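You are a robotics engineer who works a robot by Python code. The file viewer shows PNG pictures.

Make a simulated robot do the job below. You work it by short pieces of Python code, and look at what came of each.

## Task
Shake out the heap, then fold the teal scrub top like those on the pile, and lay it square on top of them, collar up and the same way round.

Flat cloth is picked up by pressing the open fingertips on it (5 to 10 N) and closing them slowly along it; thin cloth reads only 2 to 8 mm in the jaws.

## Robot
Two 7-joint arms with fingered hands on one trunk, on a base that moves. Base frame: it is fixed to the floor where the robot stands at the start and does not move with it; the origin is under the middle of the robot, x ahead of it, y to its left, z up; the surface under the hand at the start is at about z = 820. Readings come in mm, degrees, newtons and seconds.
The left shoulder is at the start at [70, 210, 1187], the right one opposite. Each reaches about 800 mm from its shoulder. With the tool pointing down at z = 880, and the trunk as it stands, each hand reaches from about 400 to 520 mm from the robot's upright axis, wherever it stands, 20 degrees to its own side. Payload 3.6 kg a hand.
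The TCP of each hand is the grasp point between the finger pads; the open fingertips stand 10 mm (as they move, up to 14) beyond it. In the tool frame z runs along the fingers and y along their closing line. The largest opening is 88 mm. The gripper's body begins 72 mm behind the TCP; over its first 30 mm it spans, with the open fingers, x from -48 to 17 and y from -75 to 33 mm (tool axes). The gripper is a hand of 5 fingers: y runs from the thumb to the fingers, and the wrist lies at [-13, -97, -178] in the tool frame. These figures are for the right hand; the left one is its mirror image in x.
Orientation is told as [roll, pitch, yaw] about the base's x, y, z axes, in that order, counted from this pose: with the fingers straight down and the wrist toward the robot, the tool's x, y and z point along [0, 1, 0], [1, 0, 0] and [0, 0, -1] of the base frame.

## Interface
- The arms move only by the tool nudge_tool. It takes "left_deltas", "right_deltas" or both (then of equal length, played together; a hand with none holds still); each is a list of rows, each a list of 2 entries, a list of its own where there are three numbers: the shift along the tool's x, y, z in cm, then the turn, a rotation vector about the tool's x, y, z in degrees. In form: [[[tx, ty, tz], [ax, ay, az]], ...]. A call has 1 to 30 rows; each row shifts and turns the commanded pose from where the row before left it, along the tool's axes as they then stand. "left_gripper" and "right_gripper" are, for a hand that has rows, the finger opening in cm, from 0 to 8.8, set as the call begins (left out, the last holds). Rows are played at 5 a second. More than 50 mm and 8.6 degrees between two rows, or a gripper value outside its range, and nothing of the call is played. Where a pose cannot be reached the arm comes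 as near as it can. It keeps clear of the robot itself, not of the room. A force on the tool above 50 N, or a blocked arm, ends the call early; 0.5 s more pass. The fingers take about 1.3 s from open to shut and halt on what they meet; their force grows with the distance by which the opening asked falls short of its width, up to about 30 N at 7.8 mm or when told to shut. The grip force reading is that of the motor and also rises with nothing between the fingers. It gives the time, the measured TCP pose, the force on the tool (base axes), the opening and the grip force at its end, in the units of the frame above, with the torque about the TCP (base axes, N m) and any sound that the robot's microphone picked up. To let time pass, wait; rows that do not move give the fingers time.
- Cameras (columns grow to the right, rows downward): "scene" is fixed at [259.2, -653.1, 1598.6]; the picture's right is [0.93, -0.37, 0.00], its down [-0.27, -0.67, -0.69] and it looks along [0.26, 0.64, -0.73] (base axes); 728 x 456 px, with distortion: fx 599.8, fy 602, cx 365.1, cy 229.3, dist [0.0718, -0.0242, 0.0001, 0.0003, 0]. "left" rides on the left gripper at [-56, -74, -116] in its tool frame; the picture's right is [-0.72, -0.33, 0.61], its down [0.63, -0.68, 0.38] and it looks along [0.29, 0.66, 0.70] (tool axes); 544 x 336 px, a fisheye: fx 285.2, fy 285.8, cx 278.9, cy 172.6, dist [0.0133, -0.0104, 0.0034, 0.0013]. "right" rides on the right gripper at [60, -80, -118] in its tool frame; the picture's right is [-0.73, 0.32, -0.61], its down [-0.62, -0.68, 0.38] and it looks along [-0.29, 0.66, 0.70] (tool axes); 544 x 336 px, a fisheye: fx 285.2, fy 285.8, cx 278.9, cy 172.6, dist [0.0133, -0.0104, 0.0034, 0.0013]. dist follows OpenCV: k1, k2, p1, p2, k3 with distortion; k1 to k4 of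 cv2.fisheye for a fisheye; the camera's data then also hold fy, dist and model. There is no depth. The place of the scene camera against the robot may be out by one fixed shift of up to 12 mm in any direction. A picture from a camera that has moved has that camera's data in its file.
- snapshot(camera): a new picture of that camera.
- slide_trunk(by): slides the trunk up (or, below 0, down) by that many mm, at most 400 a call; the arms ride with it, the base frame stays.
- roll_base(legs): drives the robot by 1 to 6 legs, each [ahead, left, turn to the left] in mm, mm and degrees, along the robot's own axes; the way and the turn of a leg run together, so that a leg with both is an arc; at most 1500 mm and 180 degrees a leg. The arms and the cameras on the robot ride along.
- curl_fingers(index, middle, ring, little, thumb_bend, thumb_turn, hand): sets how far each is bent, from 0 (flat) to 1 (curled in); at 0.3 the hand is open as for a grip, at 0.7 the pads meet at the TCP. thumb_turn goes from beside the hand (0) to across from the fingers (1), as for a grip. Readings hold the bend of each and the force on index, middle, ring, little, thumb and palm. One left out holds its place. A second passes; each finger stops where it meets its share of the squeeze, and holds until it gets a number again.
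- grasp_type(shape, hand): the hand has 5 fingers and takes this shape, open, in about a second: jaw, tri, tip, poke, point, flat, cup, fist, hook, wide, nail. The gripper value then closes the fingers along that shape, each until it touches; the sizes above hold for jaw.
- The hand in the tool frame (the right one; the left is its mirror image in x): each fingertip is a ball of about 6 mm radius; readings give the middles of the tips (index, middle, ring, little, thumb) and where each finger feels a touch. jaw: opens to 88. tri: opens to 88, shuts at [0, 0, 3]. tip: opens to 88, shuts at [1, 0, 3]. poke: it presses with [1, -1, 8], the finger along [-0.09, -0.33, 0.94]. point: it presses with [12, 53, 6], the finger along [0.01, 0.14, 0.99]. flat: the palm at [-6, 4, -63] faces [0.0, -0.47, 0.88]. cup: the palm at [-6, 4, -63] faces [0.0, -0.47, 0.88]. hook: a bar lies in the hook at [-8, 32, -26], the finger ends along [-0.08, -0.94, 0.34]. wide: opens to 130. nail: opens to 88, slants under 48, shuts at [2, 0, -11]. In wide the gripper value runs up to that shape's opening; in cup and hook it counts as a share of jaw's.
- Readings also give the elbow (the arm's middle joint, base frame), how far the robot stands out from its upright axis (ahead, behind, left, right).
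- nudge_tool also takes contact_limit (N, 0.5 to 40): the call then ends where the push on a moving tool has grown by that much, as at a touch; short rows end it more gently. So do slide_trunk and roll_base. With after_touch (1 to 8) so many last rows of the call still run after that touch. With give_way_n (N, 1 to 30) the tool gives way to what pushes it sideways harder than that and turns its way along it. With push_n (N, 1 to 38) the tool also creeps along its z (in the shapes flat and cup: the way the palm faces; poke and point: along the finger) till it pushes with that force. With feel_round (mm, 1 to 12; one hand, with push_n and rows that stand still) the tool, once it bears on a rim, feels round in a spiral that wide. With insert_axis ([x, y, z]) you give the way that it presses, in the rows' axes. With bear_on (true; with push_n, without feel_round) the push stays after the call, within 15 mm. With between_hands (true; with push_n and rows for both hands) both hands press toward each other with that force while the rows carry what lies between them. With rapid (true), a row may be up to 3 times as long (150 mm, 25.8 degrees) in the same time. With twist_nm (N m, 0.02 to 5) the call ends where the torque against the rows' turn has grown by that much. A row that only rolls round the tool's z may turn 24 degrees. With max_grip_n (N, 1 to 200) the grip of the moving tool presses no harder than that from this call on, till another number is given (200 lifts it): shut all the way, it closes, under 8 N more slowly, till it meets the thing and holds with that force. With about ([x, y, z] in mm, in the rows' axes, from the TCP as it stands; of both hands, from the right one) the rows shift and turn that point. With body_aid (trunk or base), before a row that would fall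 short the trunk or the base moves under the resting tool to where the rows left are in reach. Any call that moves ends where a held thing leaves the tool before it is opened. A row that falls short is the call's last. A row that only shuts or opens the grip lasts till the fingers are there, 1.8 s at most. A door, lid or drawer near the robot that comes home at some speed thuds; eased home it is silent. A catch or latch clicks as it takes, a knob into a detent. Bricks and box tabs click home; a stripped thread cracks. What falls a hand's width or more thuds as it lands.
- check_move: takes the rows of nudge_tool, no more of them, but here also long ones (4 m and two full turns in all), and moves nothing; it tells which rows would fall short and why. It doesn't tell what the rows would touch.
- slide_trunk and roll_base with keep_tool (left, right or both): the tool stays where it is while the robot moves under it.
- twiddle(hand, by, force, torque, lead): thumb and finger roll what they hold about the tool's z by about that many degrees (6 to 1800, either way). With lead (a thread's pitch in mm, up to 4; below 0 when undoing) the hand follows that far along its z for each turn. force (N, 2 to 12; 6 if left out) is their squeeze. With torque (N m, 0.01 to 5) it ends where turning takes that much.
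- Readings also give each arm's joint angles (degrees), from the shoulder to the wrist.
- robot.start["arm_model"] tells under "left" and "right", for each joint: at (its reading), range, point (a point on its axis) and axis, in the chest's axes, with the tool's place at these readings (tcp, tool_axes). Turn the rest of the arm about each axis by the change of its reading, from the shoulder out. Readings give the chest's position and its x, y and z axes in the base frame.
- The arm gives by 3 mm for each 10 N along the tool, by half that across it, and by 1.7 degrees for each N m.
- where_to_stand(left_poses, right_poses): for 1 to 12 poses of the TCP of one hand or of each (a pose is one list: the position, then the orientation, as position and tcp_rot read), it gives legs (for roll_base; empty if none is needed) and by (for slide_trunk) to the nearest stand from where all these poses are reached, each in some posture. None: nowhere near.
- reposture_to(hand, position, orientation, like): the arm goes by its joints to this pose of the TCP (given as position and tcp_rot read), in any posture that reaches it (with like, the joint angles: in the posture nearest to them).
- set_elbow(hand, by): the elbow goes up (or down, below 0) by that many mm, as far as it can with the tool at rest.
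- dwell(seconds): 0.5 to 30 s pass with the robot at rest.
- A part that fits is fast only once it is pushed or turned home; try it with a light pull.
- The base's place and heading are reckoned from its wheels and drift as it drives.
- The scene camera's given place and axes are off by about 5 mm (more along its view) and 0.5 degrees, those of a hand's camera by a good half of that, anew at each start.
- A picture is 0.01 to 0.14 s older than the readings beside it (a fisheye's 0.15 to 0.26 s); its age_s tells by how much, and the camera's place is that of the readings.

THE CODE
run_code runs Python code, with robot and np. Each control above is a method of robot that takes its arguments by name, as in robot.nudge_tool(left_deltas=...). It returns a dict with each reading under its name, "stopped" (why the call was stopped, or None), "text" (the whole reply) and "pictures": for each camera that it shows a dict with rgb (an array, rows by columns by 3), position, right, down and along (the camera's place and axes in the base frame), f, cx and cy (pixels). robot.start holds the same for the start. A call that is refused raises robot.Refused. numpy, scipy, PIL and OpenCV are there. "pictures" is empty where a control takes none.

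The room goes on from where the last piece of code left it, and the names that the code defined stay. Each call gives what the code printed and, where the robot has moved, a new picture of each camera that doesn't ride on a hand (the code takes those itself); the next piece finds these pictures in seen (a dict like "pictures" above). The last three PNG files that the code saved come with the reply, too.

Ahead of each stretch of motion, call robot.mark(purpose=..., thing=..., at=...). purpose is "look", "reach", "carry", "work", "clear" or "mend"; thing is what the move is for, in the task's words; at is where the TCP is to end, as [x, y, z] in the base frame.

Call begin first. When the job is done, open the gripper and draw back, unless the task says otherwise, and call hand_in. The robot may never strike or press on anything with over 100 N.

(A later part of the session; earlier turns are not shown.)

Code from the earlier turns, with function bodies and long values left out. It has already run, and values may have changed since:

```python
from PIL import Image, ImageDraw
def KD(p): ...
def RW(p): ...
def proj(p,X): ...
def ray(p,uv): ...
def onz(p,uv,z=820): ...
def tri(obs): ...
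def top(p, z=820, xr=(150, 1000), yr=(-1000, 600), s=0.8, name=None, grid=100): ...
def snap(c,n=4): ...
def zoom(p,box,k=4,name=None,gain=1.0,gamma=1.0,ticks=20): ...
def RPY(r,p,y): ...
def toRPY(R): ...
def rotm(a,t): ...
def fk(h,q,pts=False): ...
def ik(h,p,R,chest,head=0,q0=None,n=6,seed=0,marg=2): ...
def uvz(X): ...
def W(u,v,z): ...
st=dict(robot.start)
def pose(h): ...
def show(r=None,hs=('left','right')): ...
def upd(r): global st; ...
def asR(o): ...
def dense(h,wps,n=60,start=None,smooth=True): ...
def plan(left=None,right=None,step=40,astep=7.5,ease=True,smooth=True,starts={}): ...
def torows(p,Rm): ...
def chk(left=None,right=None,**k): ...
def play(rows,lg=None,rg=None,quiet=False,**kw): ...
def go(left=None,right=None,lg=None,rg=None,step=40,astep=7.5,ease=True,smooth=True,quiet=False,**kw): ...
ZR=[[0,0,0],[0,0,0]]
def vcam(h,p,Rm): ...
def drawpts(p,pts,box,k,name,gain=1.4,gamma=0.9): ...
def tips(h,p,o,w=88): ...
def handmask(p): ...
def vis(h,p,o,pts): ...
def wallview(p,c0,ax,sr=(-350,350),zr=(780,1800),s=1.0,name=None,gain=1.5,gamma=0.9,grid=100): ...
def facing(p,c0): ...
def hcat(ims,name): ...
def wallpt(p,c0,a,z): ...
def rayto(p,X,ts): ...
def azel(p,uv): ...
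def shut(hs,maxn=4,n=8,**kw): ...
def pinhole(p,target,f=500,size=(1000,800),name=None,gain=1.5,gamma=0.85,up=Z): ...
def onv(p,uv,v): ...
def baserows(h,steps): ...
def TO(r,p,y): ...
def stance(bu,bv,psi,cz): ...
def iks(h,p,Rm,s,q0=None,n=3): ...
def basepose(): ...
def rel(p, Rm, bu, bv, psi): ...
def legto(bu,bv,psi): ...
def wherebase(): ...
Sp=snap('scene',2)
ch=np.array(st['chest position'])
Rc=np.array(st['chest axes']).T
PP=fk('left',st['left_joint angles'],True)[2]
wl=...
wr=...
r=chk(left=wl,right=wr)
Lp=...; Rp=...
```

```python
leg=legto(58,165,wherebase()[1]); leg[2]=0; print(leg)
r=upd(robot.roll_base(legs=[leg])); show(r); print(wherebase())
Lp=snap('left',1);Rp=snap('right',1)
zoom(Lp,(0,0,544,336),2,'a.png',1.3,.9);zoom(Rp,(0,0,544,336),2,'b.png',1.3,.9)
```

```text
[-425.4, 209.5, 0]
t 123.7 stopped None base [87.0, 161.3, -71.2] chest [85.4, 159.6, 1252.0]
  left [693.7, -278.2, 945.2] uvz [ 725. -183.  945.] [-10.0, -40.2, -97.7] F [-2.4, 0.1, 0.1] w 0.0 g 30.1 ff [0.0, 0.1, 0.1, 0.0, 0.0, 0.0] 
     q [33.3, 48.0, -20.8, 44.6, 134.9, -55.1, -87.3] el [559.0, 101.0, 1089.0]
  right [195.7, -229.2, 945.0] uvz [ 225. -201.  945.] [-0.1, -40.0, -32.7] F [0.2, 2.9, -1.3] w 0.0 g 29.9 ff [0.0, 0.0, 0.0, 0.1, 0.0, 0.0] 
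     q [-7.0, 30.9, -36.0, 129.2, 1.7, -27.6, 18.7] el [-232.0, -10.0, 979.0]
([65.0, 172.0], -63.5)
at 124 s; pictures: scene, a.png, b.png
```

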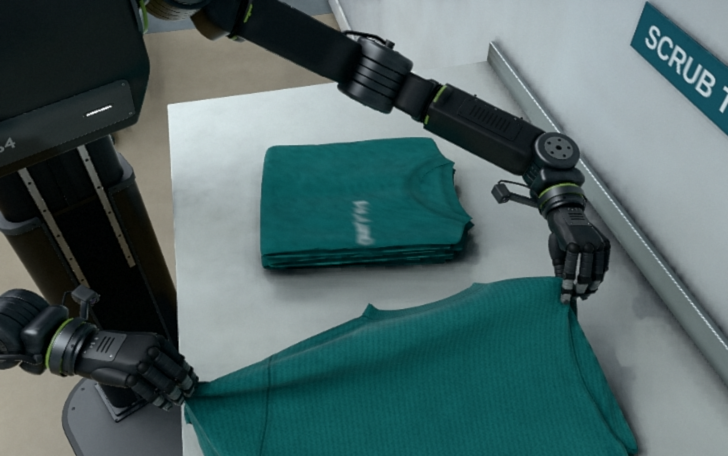

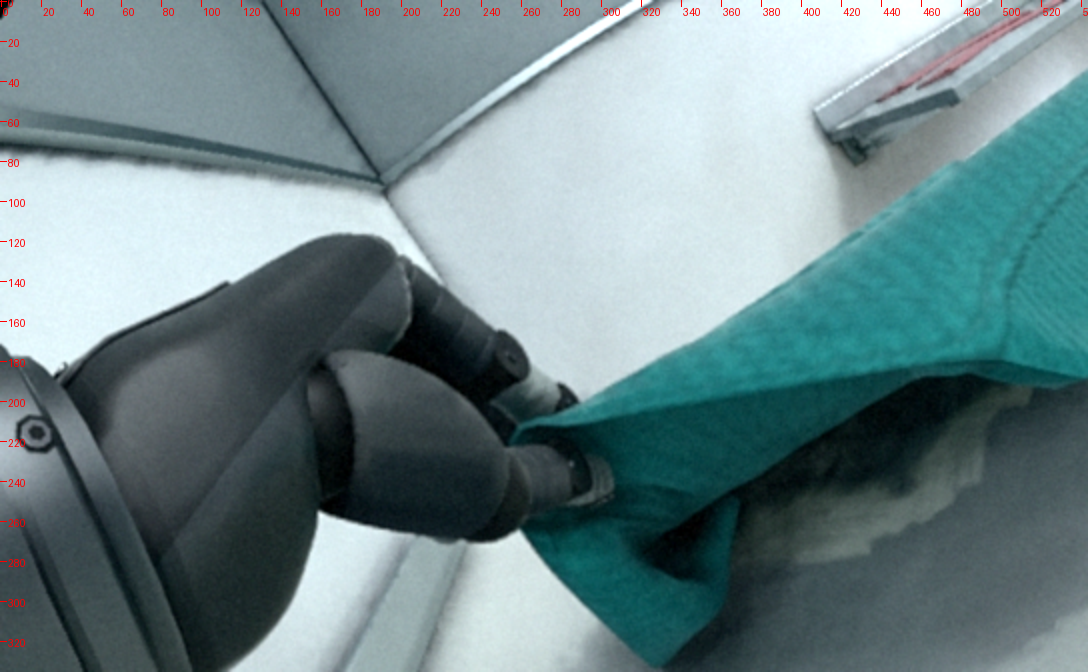

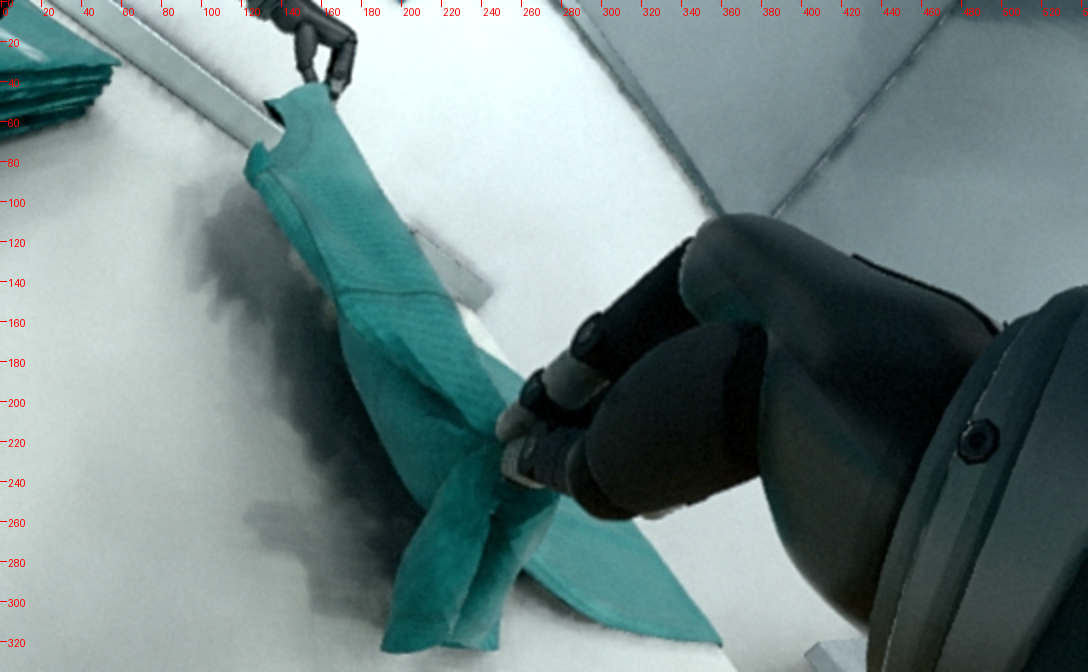

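```python
Sp=snap('scene',3)
zoom(Sp,(160,240,660,456),2.6,'a.png',1.5,0.8)
pinhole(Lp,W(700,-260,860),f=600,name='b.png',gain=1.6,gamma=0.75)
for z in (822,840,860): print(z,uvz(onz(Lp,[(330,334),(362,300),(368,252)],z)).round().tolist())
print('hem near corner',uvz(onz(Rp,[(360,322),(300,310),(265,288),(237,172)],822)).round().tolist())
print('near sleeve',uvz(onz(Rp,[(192,325),(248,322)],825)).round().tolist())
print('tips',tri([(Sp,(369,303)),(Rp,(130,72))]),tri([(Sp,(475,283)),(Rp,(132,50))]))
for z in (900,915,930,945): print(z,uvz(onz(Sp,[(369,303),(475,283),(271,356)],z)).round().tolist())
print('table end', uvz(onz(Rp,[(360,322),(368,335),(232,152)],820)).round().tolist())
print('TCP px',proj(Sp,[st['left_position'],st['right_position']]).round())
```

```text
822 [[758.0, -237.0, 822.0], [721.0, -260.0, 822.0], [697.0, -331.0, 822.0]]
840 [[750.0, -217.0, 840.0], [717.0, -237.0, 840.0], [695.0, -301.0, 840.0]]
860 [[741.0, -195.0, 860.0], [712.0, -212.0, 860.0], [693.0, -268.0, 860.0]]
hem near corner [[275.0, -652.0, 822.0], [290.0, -444.0, 822.0], [321.0, -385.0, 822.0], [756.0, -540.0, 822.0]]
near sleeve [[245.0, -238.0, 825.0], [257.0, -313.0, 825.0]]
tips (array([ 450.54908592, -188.76084545,  921.97139021]), [1.194670980973564, 1.1946709809735239]) (array([ 606.40234   , -208.05942131,  922.4350171 ]), [4.99921996027449, 4.999219960274443])
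900 [[476.0, -112.0, 900.0], [636.0, -115.0, 900.0], [327.0, -164.0, 900.0]]
915 [[473.0, -123.0, 915.0], [630.0, -126.0, 915.0], [328.0, -174.0, 915.0]]
930 [[470.0, -134.0, 930.0], [624.0, -136.0, 930.0], [328.0, -184.0, 930.0]]
945 [[467.0, -145.0, 945.0], [618.0, -147.0, 945.0], [328.0, -193.0, 945.0]]
table end [[277.0, -659.0, 820.0], [242.0, -649.0, 820.0], [955.0, -610.0, 820.0]]
TCP px [[559. 288.]
 [185. 380.]]
at 124 s; pictures: a.png, b.png
```

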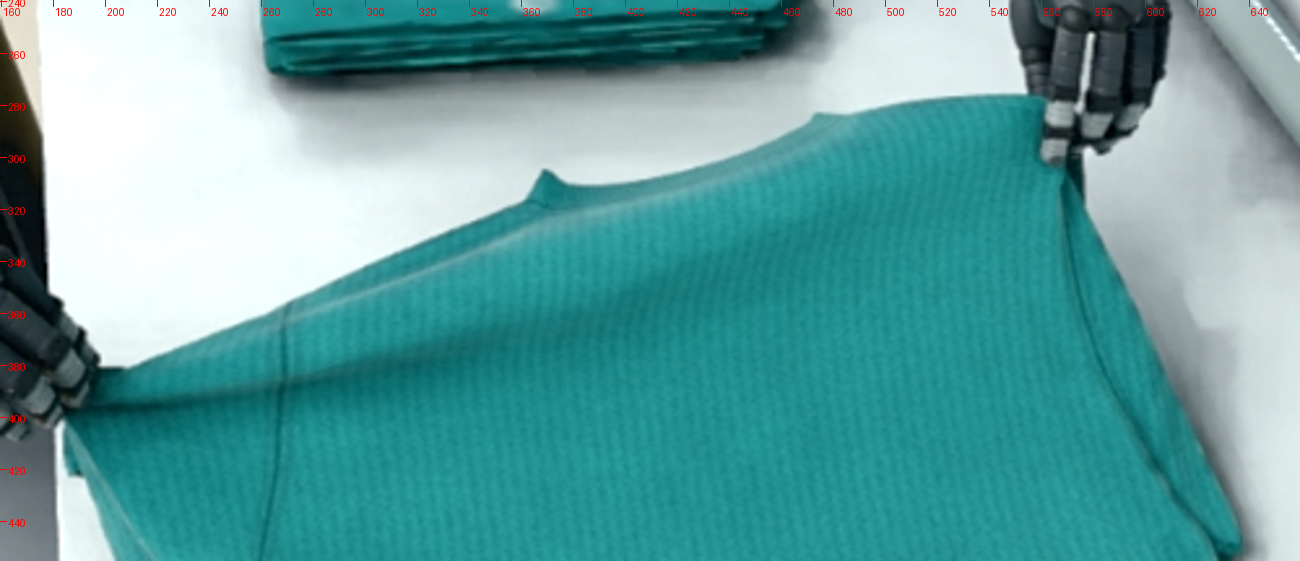

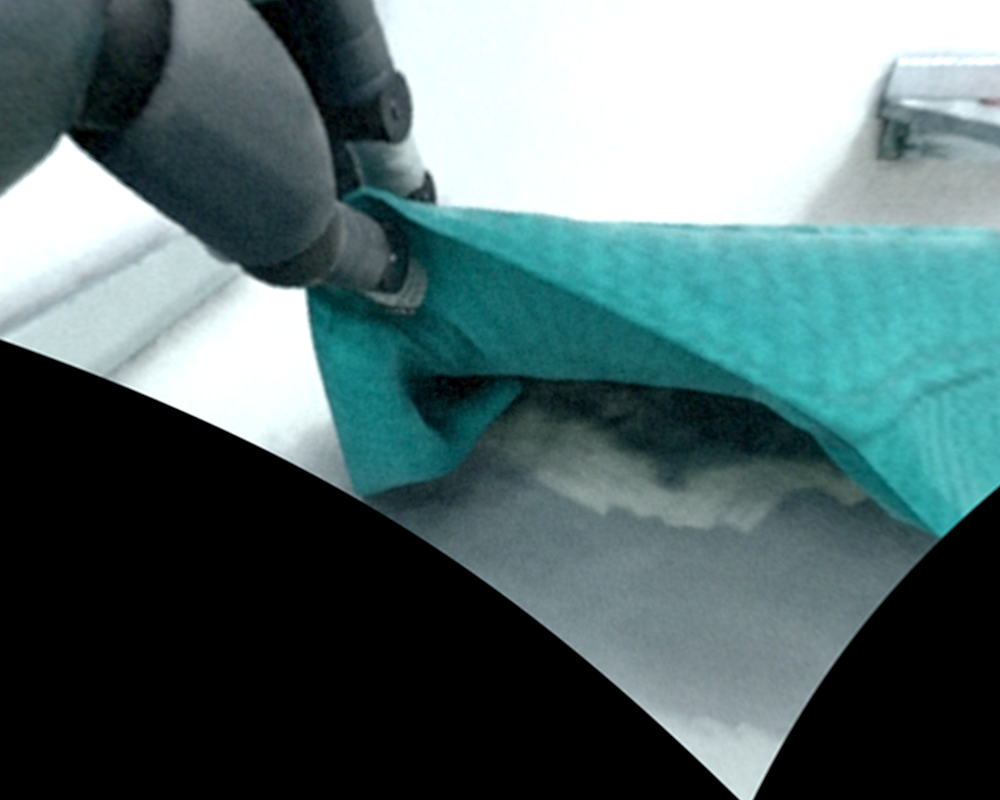

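```python
wl=[(W(716,-135,910),TO(-8,-31,-90)),(W(692,-110,864),TO(-5,-24,-90)),(W(684,-108,843),TO(-5,-22,-90))]
wr=[(W(217,-153,910),TO(0,-38,-25)),(W(195,-128,866),TO(0,-35,-25)),(W(190,-126,848),TO(0,-35,-25))]
r=chk(left=wl,right=wr,step=22)
if 'every row' in r['text']:
    go(left=wl,right=wr,step=22)
    Lp=snap('left',1);Rp=snap('right',1)
    zoom(Lp,(0,0,544,336),2,'a.png',1.3,.9);zoom(Rp,(0,0,544,336),2,'b.png',1.3,.9)
```

```text
8 rows: every row is in reach
left fingertips at the last pose, as now bent (base frame): [[656.0, -206.0, 840.0], [672.0, -198.0, 838.0], [686.0, -203.0, 840.0], [700.0, -202.0, 849.0], [660.0, -196.0, 838.0]]
right fingertips at the last pose, as now bent (base frame): [[177.0, -148.0, 847.0], [170.0, -162.0, 845.0], [157.0, -169.0, 847.0], [147.0, -178.0, 856.0], [168.0, -149.0, 843.0]]
t 126.4 stopped None base [87.0, 161.3, -71.3] chest [85.1, 159.8, 1252.6]
  left [663.1, -199.2, 842.6] uvz [ 684. -109.  843.] [-4.8, -22.1, -97.6] F [-1.3, 0.2, 1.1] w 0.0 g 30.2 ff [0.1, 0.1, 0.1, 0.0, 0.0, 0.0] 
     q [13.7, 56.8, -25.7, 64.9, 129.1, -36.7, -78.6] el [562.9, 178.0, 1086.0]
  right [171.1, -150.3, 848.1] uvz [ 190. -126.  848.] [-0.2, -34.8, -32.7] F [-0.1, 2.6, -0.8] w 0.0 g 30.1 ff [0.0, 0.0, 0.1, 0.1, 0.0, 0.0] 
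     q [-24.8, 26.8, -35.3, 121.7, -10.3, -14.8, 16.3] el [-241.0, 79.0, 987.0]
  >> left joints allow a turn about the tool's z of: [40.0, -20.0] | right joints allow a turn about the tool's z of: [30.0, -120.0]
at 127 s; pictures: scene, a.png, b.png
```

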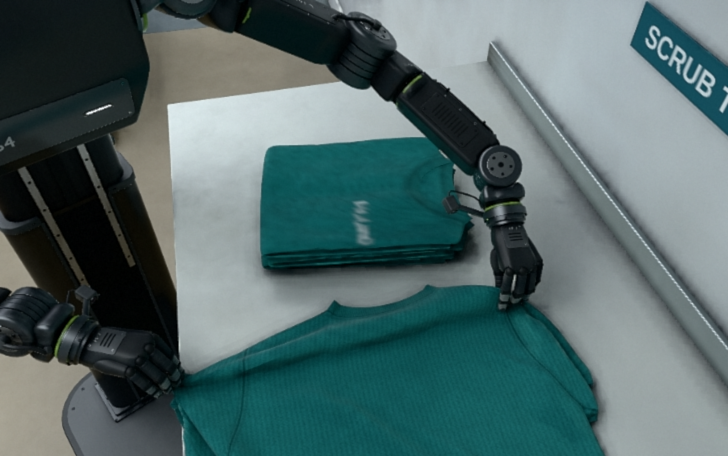

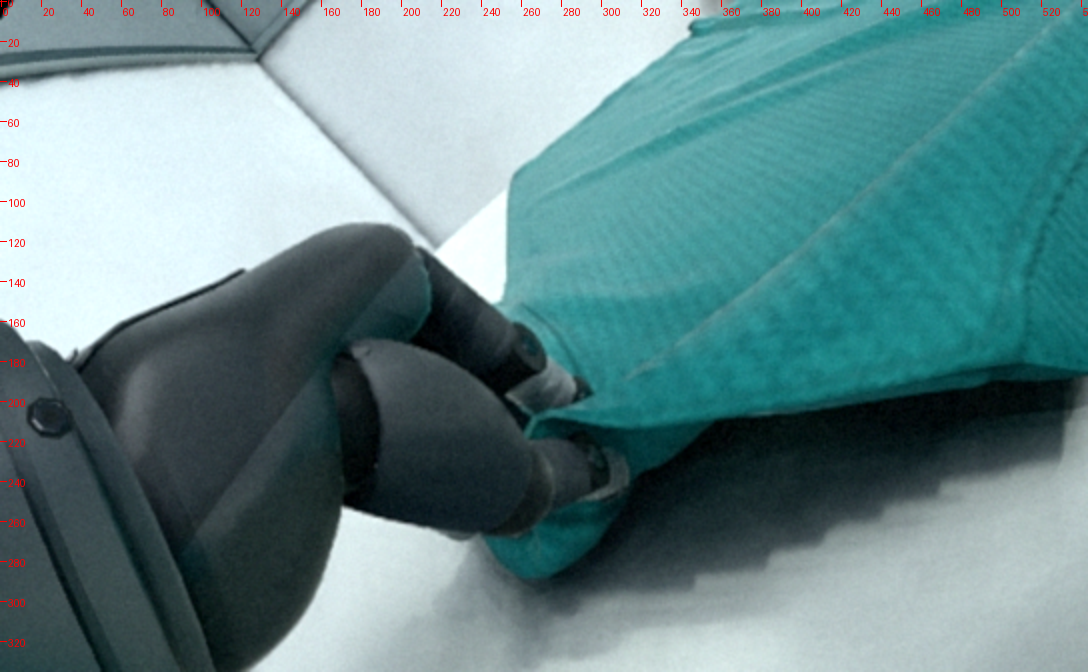

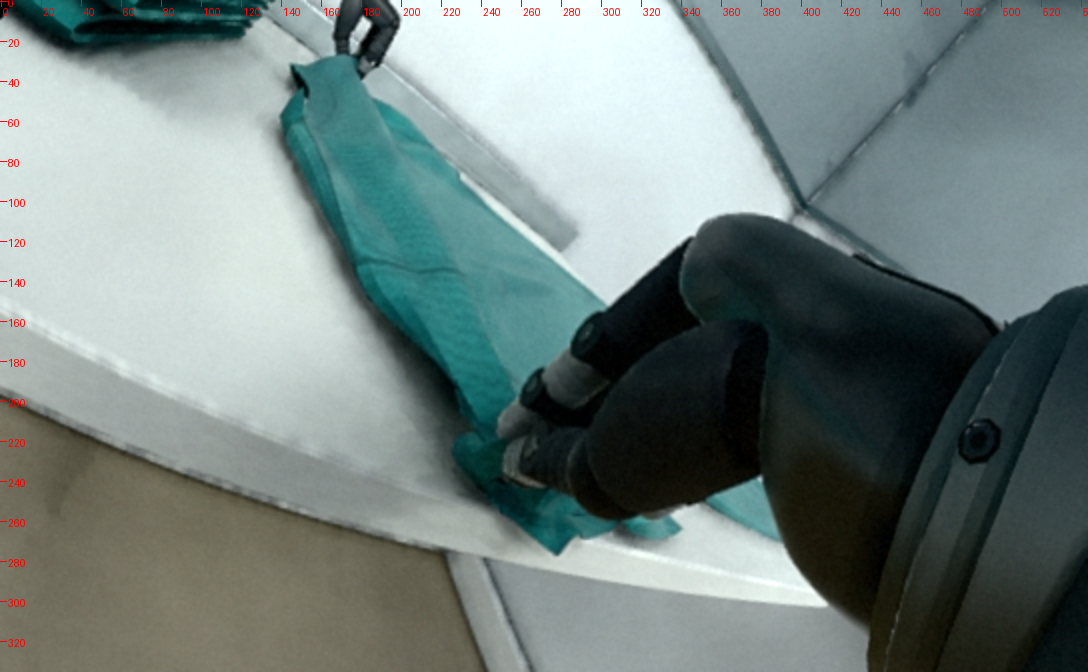

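```python
robot.mark(purpose="clear",thing="scrub top laid face down",at=W(620,-120,1080).round().tolist())
rows={'left':[ZR,ZR,[[0,0,-0.6],[0,0,0]],[[0,-0.5,-1.6],[0,0,0]],[[0,-0.5,-2.5],[0,0,0]],[[0,0,-2.5],[0,0,0]]],
      'right':[ZR,ZR,[[0,0,-0.6],[0,0,0]],[[0,0,-1.6],[0,0,0]],[[0,0.5,-2.5],[0,0,0]],[[0,0.5,-2.0],[0,0,0]]]}
r=robot.check_move(left_deltas=rows['left'],right_deltas=rows['right']); print(r['text'])
if 'every row' in r['text']:
    play(rows,lg=3.5,rg=3.5)
    Lp=snap('left',1);Rp=snap('right',1)
    zoom(Lp,(0,0,544,336),2,'a.png',1.3,.9);zoom(Rp,(0,0,544,336),2,'b.png',1.3,.9)
```

```text
every row is in reach
left fingertips at the last pose, as now bent (base frame): [[667.0, -171.0, 903.0], [683.0, -163.0, 901.0], [697.0, -168.0, 903.0], [711.0, -167.0, 911.0], [671.0, -161.0, 901.0]]
right fingertips at the last pose, as now bent (base frame): [[152.0, -131.0, 907.0], [145.0, -146.0, 906.0], [132.0, -153.0, 907.0], [121.0, -162.0, 917.0], [143.0, -134.0, 904.0]]
t 130.1 stopped None base [87.0, 161.3, -71.3] chest [85.0, 160.0, 1252.6]
  left [673.8, -164.8, 905.4] uvz [690. -73. 905.] [-4.8, -21.9, -97.6] F [-1.0, -0.1, 0.8] w 36.0 g 0.1 ff [0.0, 0.1, 0.1, 0.0, 0.0, 0.0] 
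     q [1.5, 69.3, -17.6, 78.1, 134.6, -34.7, -73.3] el [584.0, 224.0, 1137.0]
  right [145.8, -134.5, 908.6] uvz [ 163. -114.  909.] [0.0, -35.0, -32.7] F [-1.0, 2.8, -1.5] w 35.6 g 0.1 ff [0.0, 0.0, 0.0, 0.0, 0.0, 0.1] 
     q [-30.9, 32.7, -32.4, 136.6, -9.3, -21.9, 16.7] el [-275.0, 87.0, 1011.0]
  >> left joints allow a turn about the tool's z of: [50.0, -20.0] | right joints allow a turn about the tool's z of: [40.0, -220.0]
at 130 s; pictures: scene, a.png, b.png
```

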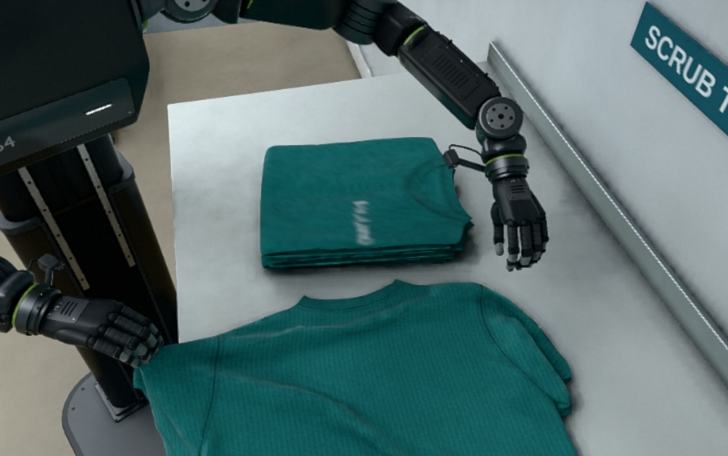

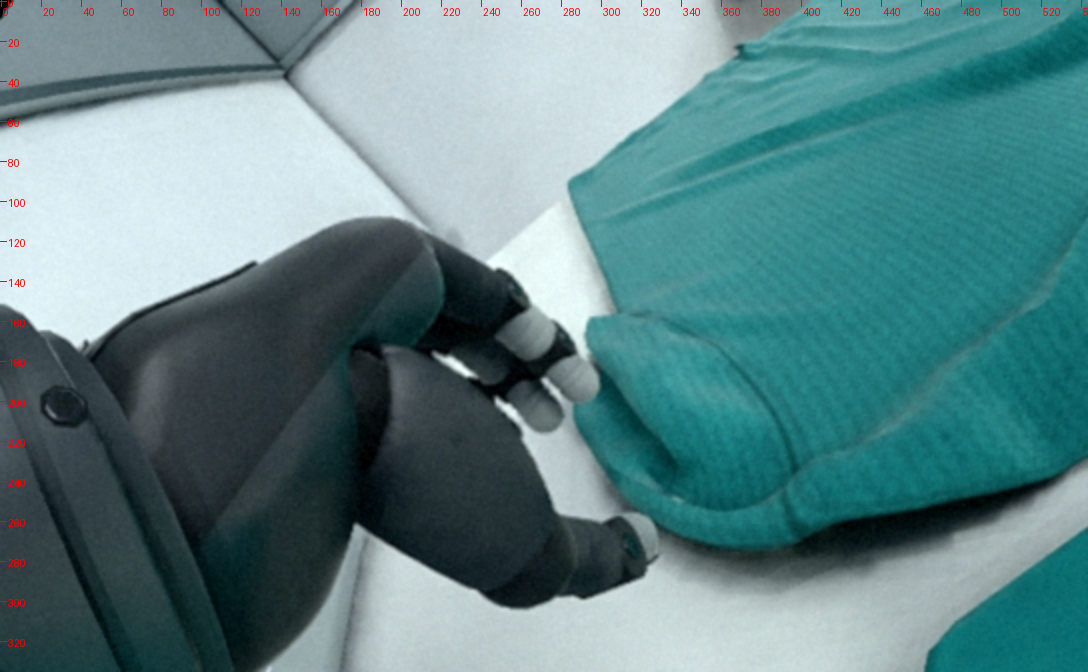

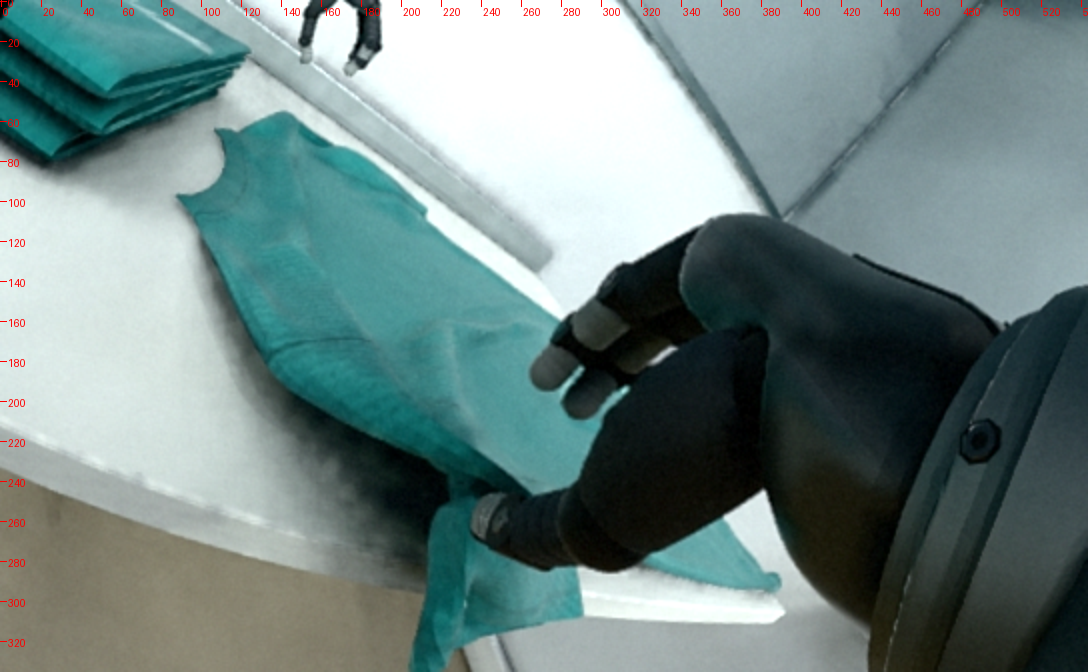

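```python
Sp=snap('scene',3);Rp=snap('right',3)
hcat([zoom(Sp,(90,300,250,456),4,None,2.0,0.7),zoom(Rp,(180,180,336,336),4,None,2.0,0.7)],'a.png')
```

```text
at 130 s; pictures: a.png
```

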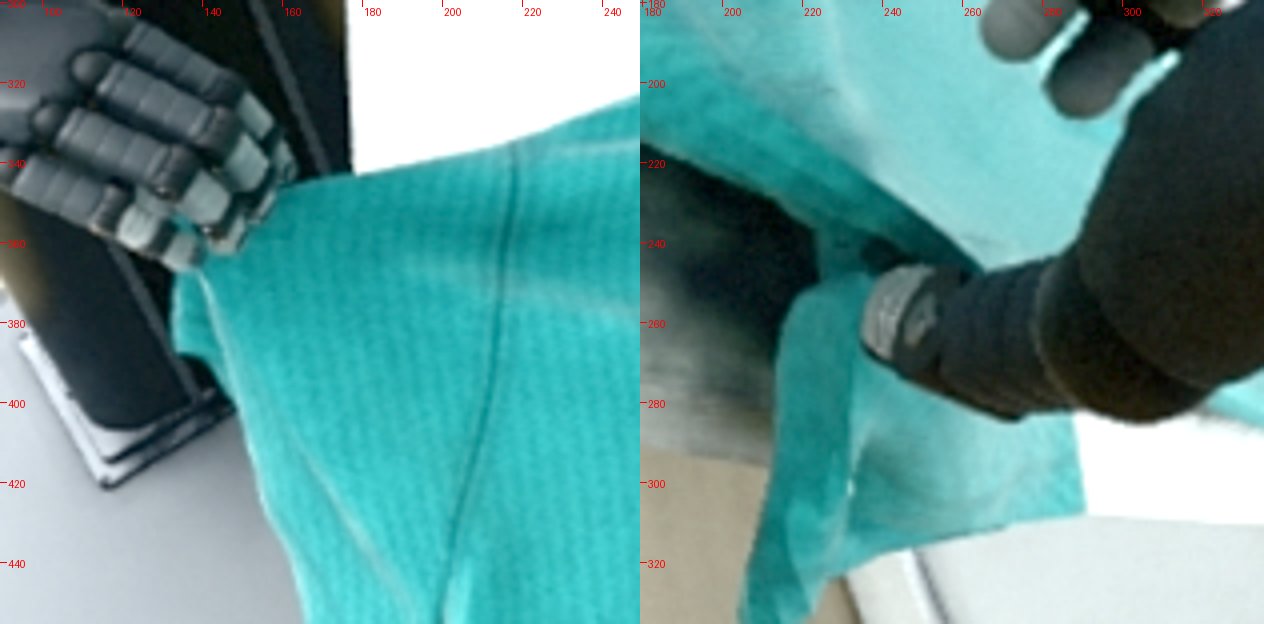

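```python
robot.mark(purpose="mend",thing="free the sleeve from the right thumb",at=W(195,-125,900).round().tolist())
wr=[(W(200,-128,895),TO(0,-18,-25))]
r=chk(right=wr,step=12,astep=4)
if 'every row' in r['text']:
    go(right=wr,rg=8.8,step=12,astep=4)
    Sp=snap('scene',2);Rp=snap('right',2)
    hcat([zoom(Sp,(90,300,250,456),4,None,2.0,0.7),zoom(Rp,(150,150,336,336),3.4,None,2.0,0.7)],'a.png')
```

```text
6 rows: every row is in reach
right fingertips at the last pose, as now bent (base frame): [[204.0, -162.0, 900.0], [195.0, -174.0, 899.0], [188.0, -185.0, 902.0], [180.0, -196.0, 912.0], [162.0, -142.0, 886.0]]
t 132.0 stopped None base [87.0, 161.3, -71.3] chest [85.2, 159.9, 1252.6]
  right [180.6, -153.2, 895.1] uvz [ 199. -128.  895.] [0.2, -18.2, -33.0] F [-0.3, 2.5, -1.6] w 88.0 g 0.0 ff [0.0, 0.0, 0.0, 0.0, 0.0, 0.0] 
     q [-12.5, 25.4, -40.7, 135.0, -0.3, -54.1, 13.0] el [-215.0, 28.0, 969.0]
  >> right joints allow a turn about the tool's z of: [40.0, -280.0]
at 133 s; pictures: scene, a.png
```

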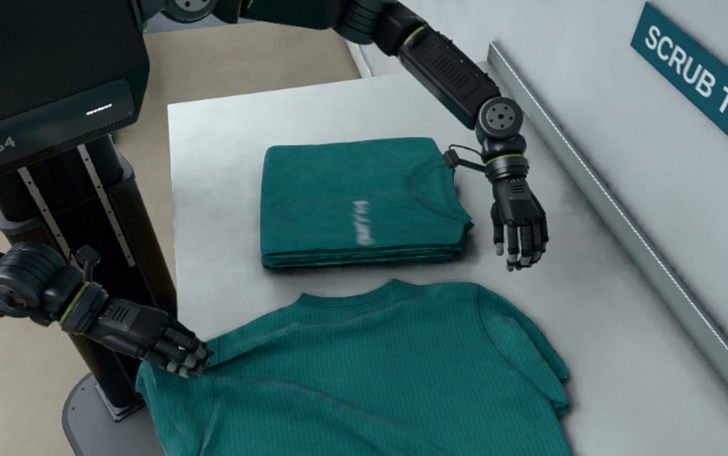

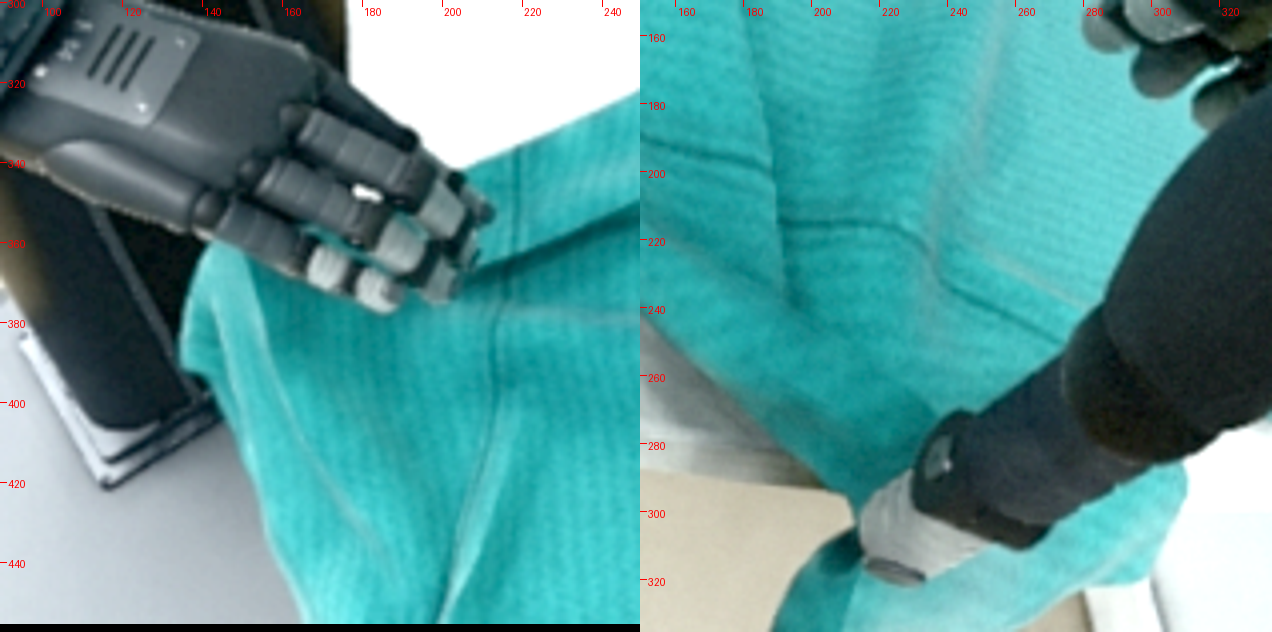

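```python
wl=[(W(560,-115,940),TO(0,-10,-100)),(W(350,-165,905),TO(0,0,-112)),(W(320,-172,850),TO(0,0,-115))]
r=chk(left=wl)
if 'every row' in r['text']:
    go(left=wl,lg=6.0)
    Lp=snap('left',2); zoom(Lp,(0,0,544,336),2,'a.png',1.5,.8)
    print(proj(Lp,np.array(st['right_position'])+RPY(*st['right_tcp_rot'])@np.array(st['right_fingertips'][4])))
```

```text
12 rows: every row is in reach
left fingertips at the last pose, as now bent (base frame): [[277.0, -229.0, 848.0], [289.0, -236.0, 848.0], [300.0, -244.0, 850.0], [311.0, -252.0, 861.0], [307.0, -192.0, 849.0]]
t 136.6 stopped None base [87.0, 161.3, -71.3] chest [84.2, 159.1, 1252.4]
  left [293.8, -211.7, 851.4] uvz [ 320. -170.  851.] [-0.3, 0.1, -122.9] F [-1.2, -1.0, 2.0] w 57.2 g 0.0 ff [0.0, 0.0, 0.0, 0.0, 0.0, 0.1] 
     q [26.6, 42.0, -56.8, 113.7, 40.9, -55.1, 6.5] el [522.0, 105.0, 1041.0]
  >> left joints allow a turn about the tool's z of: [190.0, -40.0]
[[502.89505382 -24.53082572]]
at 137 s; pictures: scene, a.png
```

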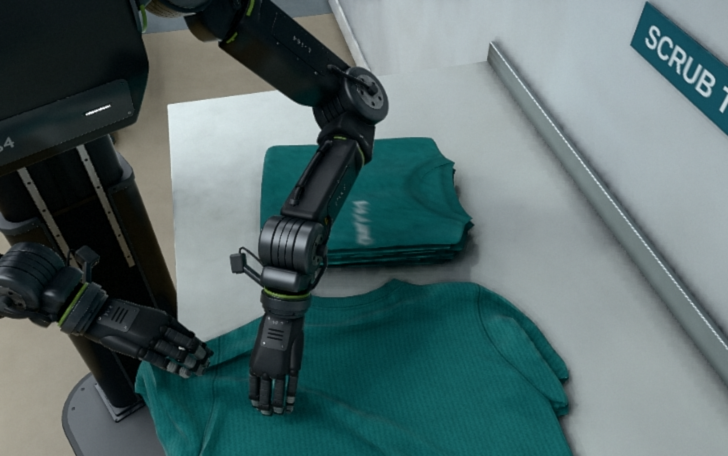

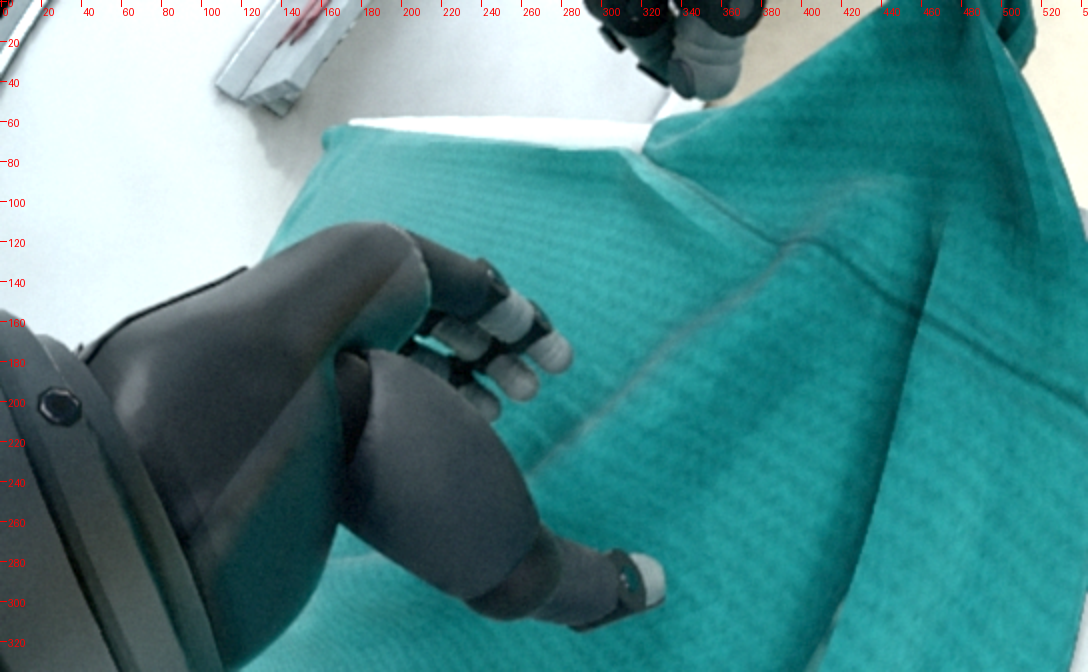

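```python
play({'left':[[[0,0,0.5],[0,0,0]]]*6},contact_limit=4)
play({'left':[ZR]*5},push_n=9,bear_on=True)
Rp=snap('right',2); zoom(Rp,(0,0,544,336),2,'a.png',1.5,.8)
```

```text
t 138.4 stopped stopped in row 6 (left hand): the force on the tool changed by as much as was asked; the commanded pose now lies on the row's line, as far along as the tool got base [87.0, 161.3, -71.3] chest [84.2, 159.1, 1252.3]
  left [294.1, -212.3, 831.2] uvz [ 320. -171.  831.] [-0.2, -0.1, -122.9] F [0.3, 0.2, 2.0] w 61.0 g 0.1 ff [0.0, 0.0, 0.0, 0.0, 0.1, 0.0] 
     q [25.3, 41.0, -57.5, 110.6, 39.8, -52.2, 5.2] el [517.0, 107.0, 1035.0]
  >> left joints allow a turn about the tool's z of: [190.0, -70.0] | stopped in row 6 (left hand): the force on the tool changed by as much as was asked; the commanded pose now lies on the row's line, as far along as the tool got
t 140.0 stopped None base [87.0, 161.3, -71.3] chest [83.6, 159.7, 1252.4]
  left [293.8, -212.2, 830.5] uvz [ 320. -171.  830.] [-0.3, -0.2, -123.0] F [-0.5, -0.2, 6.9] w 43.6 g 1.3 ff [0.0, 0.0, 0.1, 0.1, 0.0, 0.1] 
     q [25.2, 41.0, -57.6, 110.3, 39.9, -51.8, 5.0] el [516.0, 107.0, 1035.0]
  >> left joints allow a turn about the tool's z of: [190.0, -70.0]
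at 140 s; pictures: scene, a.png
```

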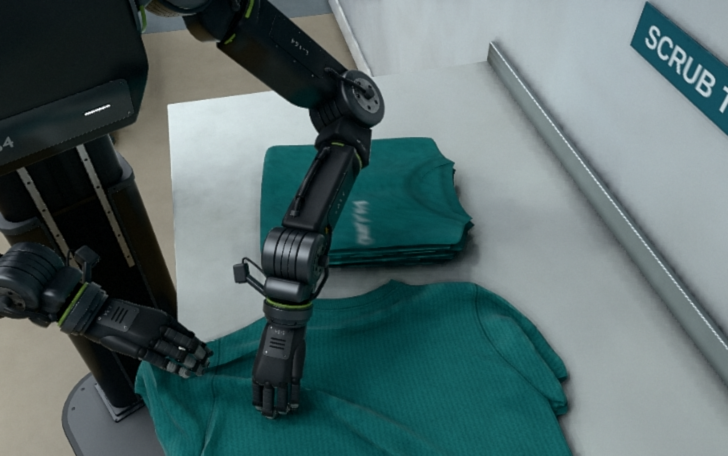

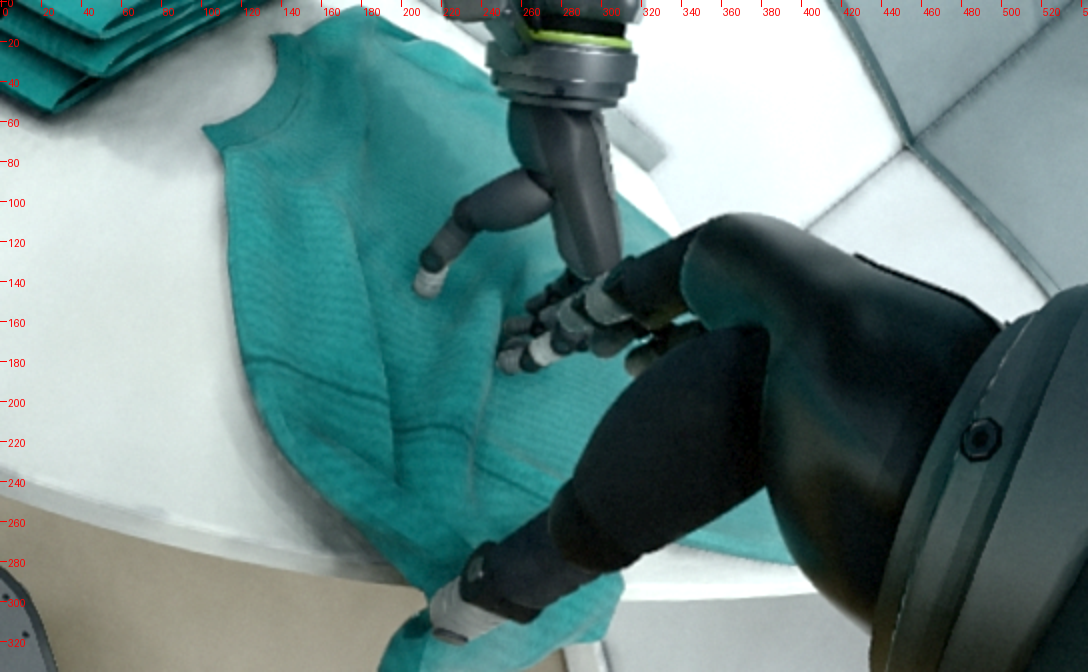

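```python
wr=[(W(165,-135,935),TO(0,-10,-25))]
r=chk(right=wr,step=8)
wr2=[(W(160,-160,935),TO(0,-18,-25))]
r2=chk(right=wr2,step=8)
```

```text
8 rows: right hand would fall short: row 8 (row 8: joint 4 at its end (1 is at the shoulder); short by 5.0 mm and 1.0 degrees; the last pose is in reach with the trunk moved by 50.0 mm; with body_aid the robot looks for a place from which the rows are in reach)
right fingertips at the last pose, as now bent (base frame): [[190.0, -178.0, 942.0], [183.0, -190.0, 941.0], [176.0, -202.0, 944.0], [163.0, -208.0, 958.0], [105.0, -128.0, 925.0]]
10 rows: every row is in reach
right fingertips at the last pose, as now bent (base frame): [[180.0, -201.0, 949.0], [174.0, -214.0, 948.0], [166.0, -225.0, 951.0], [152.0, -230.0, 964.0], [98.0, -153.0, 919.0]]
at 140 s; pictures: scene
```

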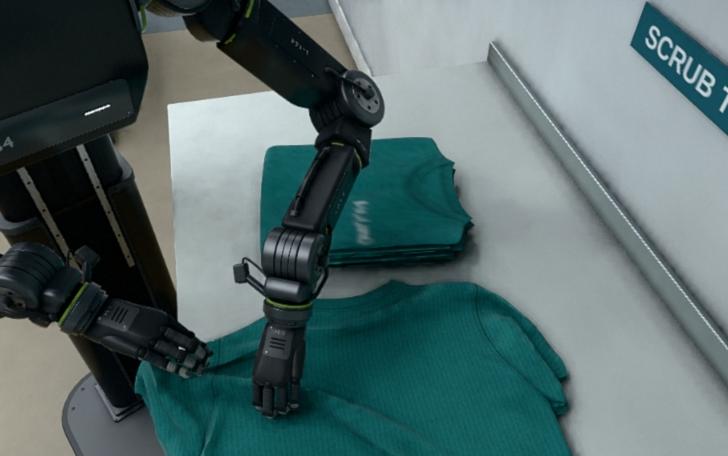

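```python
go(right=[(W(158,-152,930),TO(0,-18,-25))],step=8,contact_limit=5)
show(hs=('left',))
Rp=snap('right',2); zoom(Rp,(0,0,544,336),2,'a.png',1.5,.8)
```

```text
t 143.2 stopped None base [87.0, 161.3, -71.3] chest [83.8, 159.6, 1252.4]
  right [136.8, -172.2, 929.8] uvz [ 159. -152.  930.] [0.4, -18.2, -32.6] F [2.8, -0.6, -1.6] w 86.0 g 0.1 ff [0.0, 0.0, 0.0, 0.1, 0.0, 0.0] 
     q [-12.0, 34.9, -33.7, 143.0, 9.9, -56.4, 14.2] el [-257.0, 4.0, 992.0]
  >> right joints allow a turn about the tool's z of: [10.0, -290.0]
t 143.2 stopped None base [87.0, 161.3, -71.3] chest [83.8, 159.6, 1252.4]
  left [293.3, -212.6, 830.4] uvz [ 319. -171.  830.] [-0.3, -0.3, -122.9] F [-1.1, -0.1, 8.7] w 42.4 g 0.4 ff [0.0, 0.0, 0.0, 0.1, 0.0, 0.0] 
     q [25.2, 40.9, -57.6, 110.3, 39.8, -51.7, 5.1] el [516.0, 107.0, 1035.0]
  >> right joints allow a turn about the tool's z of: [10.0, -290.0]
at 143 s; pictures: scene, a.png
```

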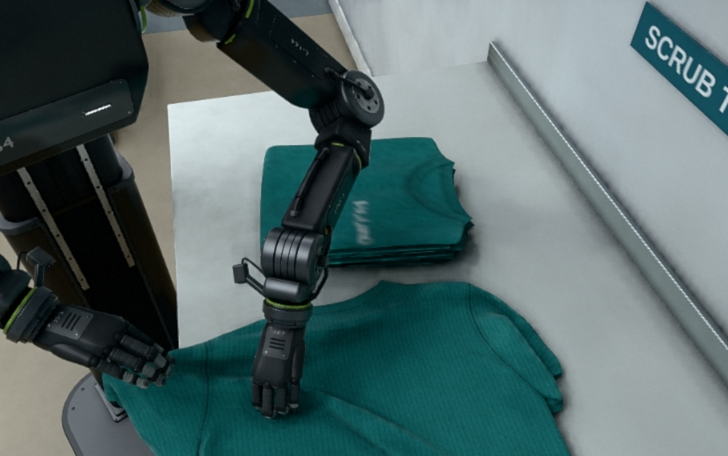

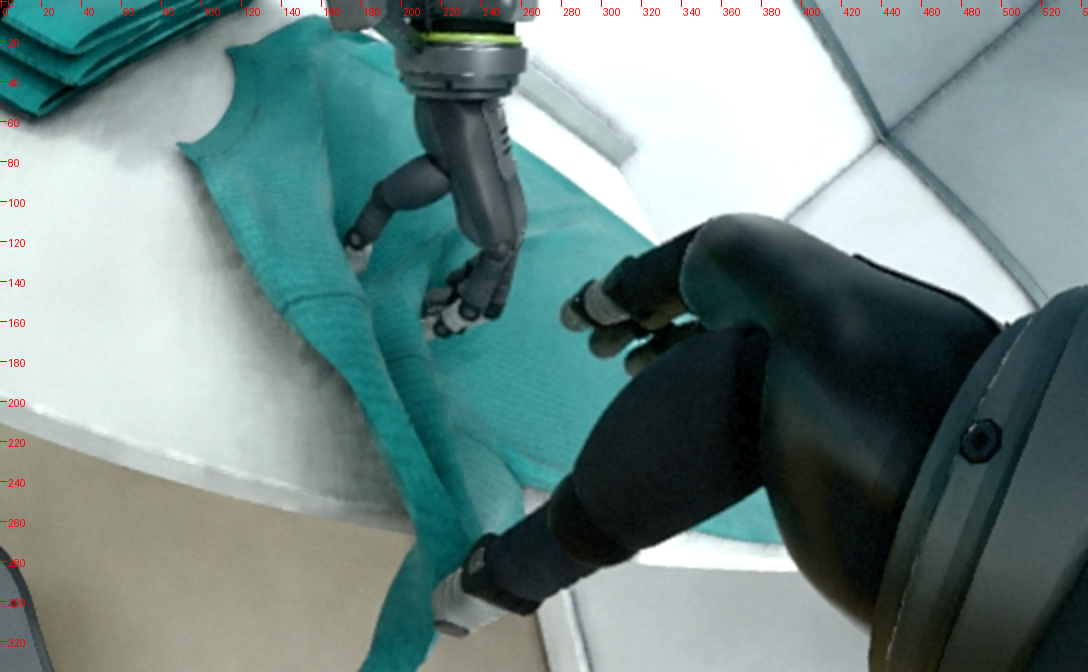

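```python
Sp=snap('scene',4);Rp=snap('right',4);Lp=snap('left',3)
hcat([zoom(Sp,(60,320,200,456),5,None,2.4,0.65),zoom(Rp,(160,216,290,336),5,None,2.0,0.7)],'a.png')
zoom(Lp,(300,0,544,200),4,'b.png',2,.7)
t,Rm=pose('right'); X=t+np.array(st['right_fingertips'])@Rm.T; print(proj(Sp,X).round(),proj(Lp,X).round(),st['right_bend'],st['right_wrist_torque'])
```

```text
[[167. 361.]
 [163. 371.]
 [158. 381.]
 [143. 383.]
 [101. 366.]] [[ 272. -118.]
 [ 261. -110.]
 [ 247. -107.]
 [ 241. -131.]
 [ 438. -140.]] [0.3, 0.3, 0.3, 0.33, 0.16, 0.97] [-0.05, -0.09, -0.04]
at 143 s; pictures: a.png, b.png
```

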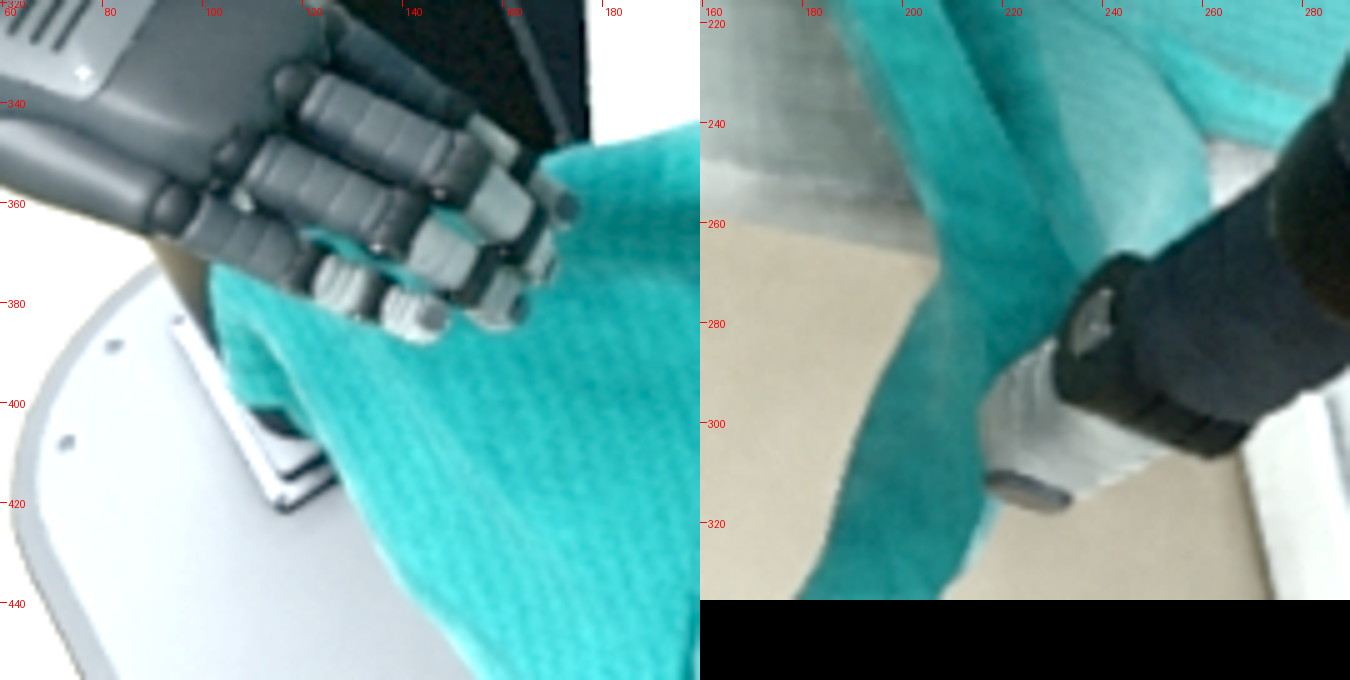

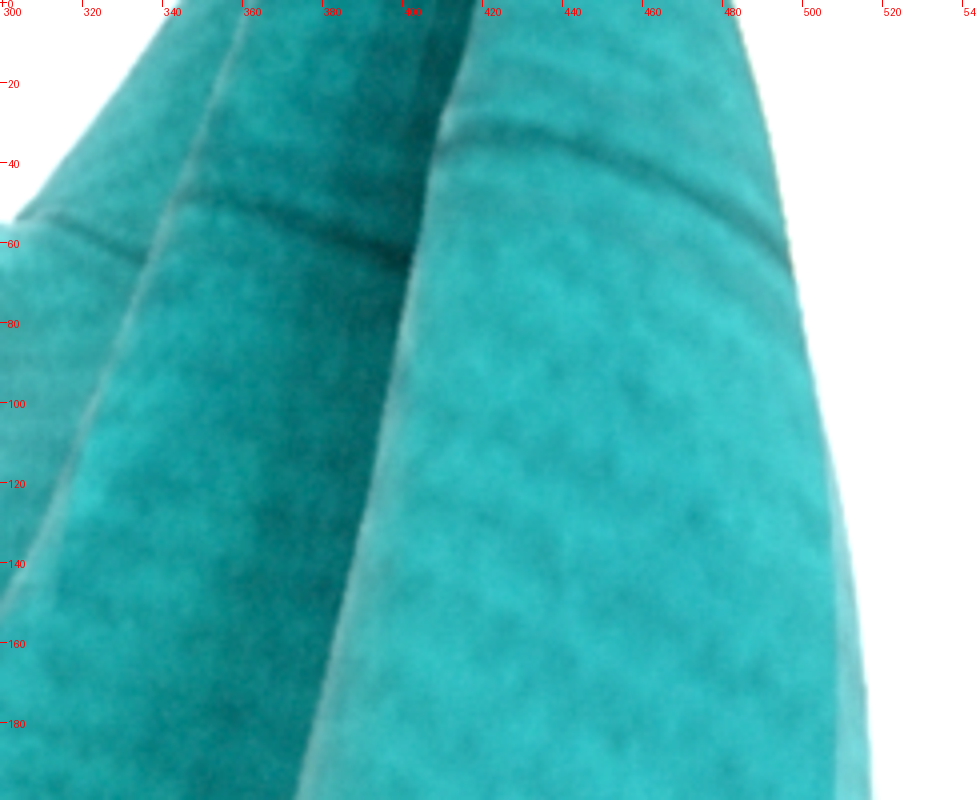

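```python
def bythumb(h,pt,Rm): return (np.array(pt)-Rm@np.array([0,-50,1.]),Rm)
t,Rm=pose('right'); print(uvz(t+Rm@np.array(st['right_fingertips'][4])).round())
wr=[bythumb('right',W(140,-140,905),TO(0,-50,-20)),bythumb('right',W(140,-145,915),TO(0,-92,-15))]
r=chk(right=wr)
if 'every row' in r['text']:
    go(right=wr)
    Sp=snap('scene',2);Rp=snap('right',2)
    hcat([zoom(Sp,(60,280,230,456),4,None,2.4,0.65),zoom(Rp,(120,160,300,336),4,None,2.0,0.7)],'a.png')
```

```text
[ 116. -133.  913.]
11 rows: every row is in reach
right fingertips at the last pose, as now bent (base frame): [[120.0, -156.0, 1015.0], [116.0, -169.0, 1016.0], [107.0, -181.0, 1017.0], [89.0, -186.0, 1011.0], [121.0, -163.0, 917.0]]
t 146.7 stopped None base [87.0, 161.3, -71.3] chest [83.4, 159.8, 1252.4]
  right [117.8, -160.9, 965.5] uvz [ 138. -144.  966.] [-169.3, -88.1, 146.2] F [-1.9, 3.0, -1.2] w 85.8 g 0.0 ff [0.0, 0.1, 0.1, 0.0, 0.0, 0.0] 
     q [-22.3, 31.1, -30.1, 104.3, 2.4, 60.9, 13.3] el [-257.0, 55.0, 993.0]
  >> right joints allow a turn about the tool's z of: [110.0, -130.0]
at 147 s; pictures: scene, a.png
```

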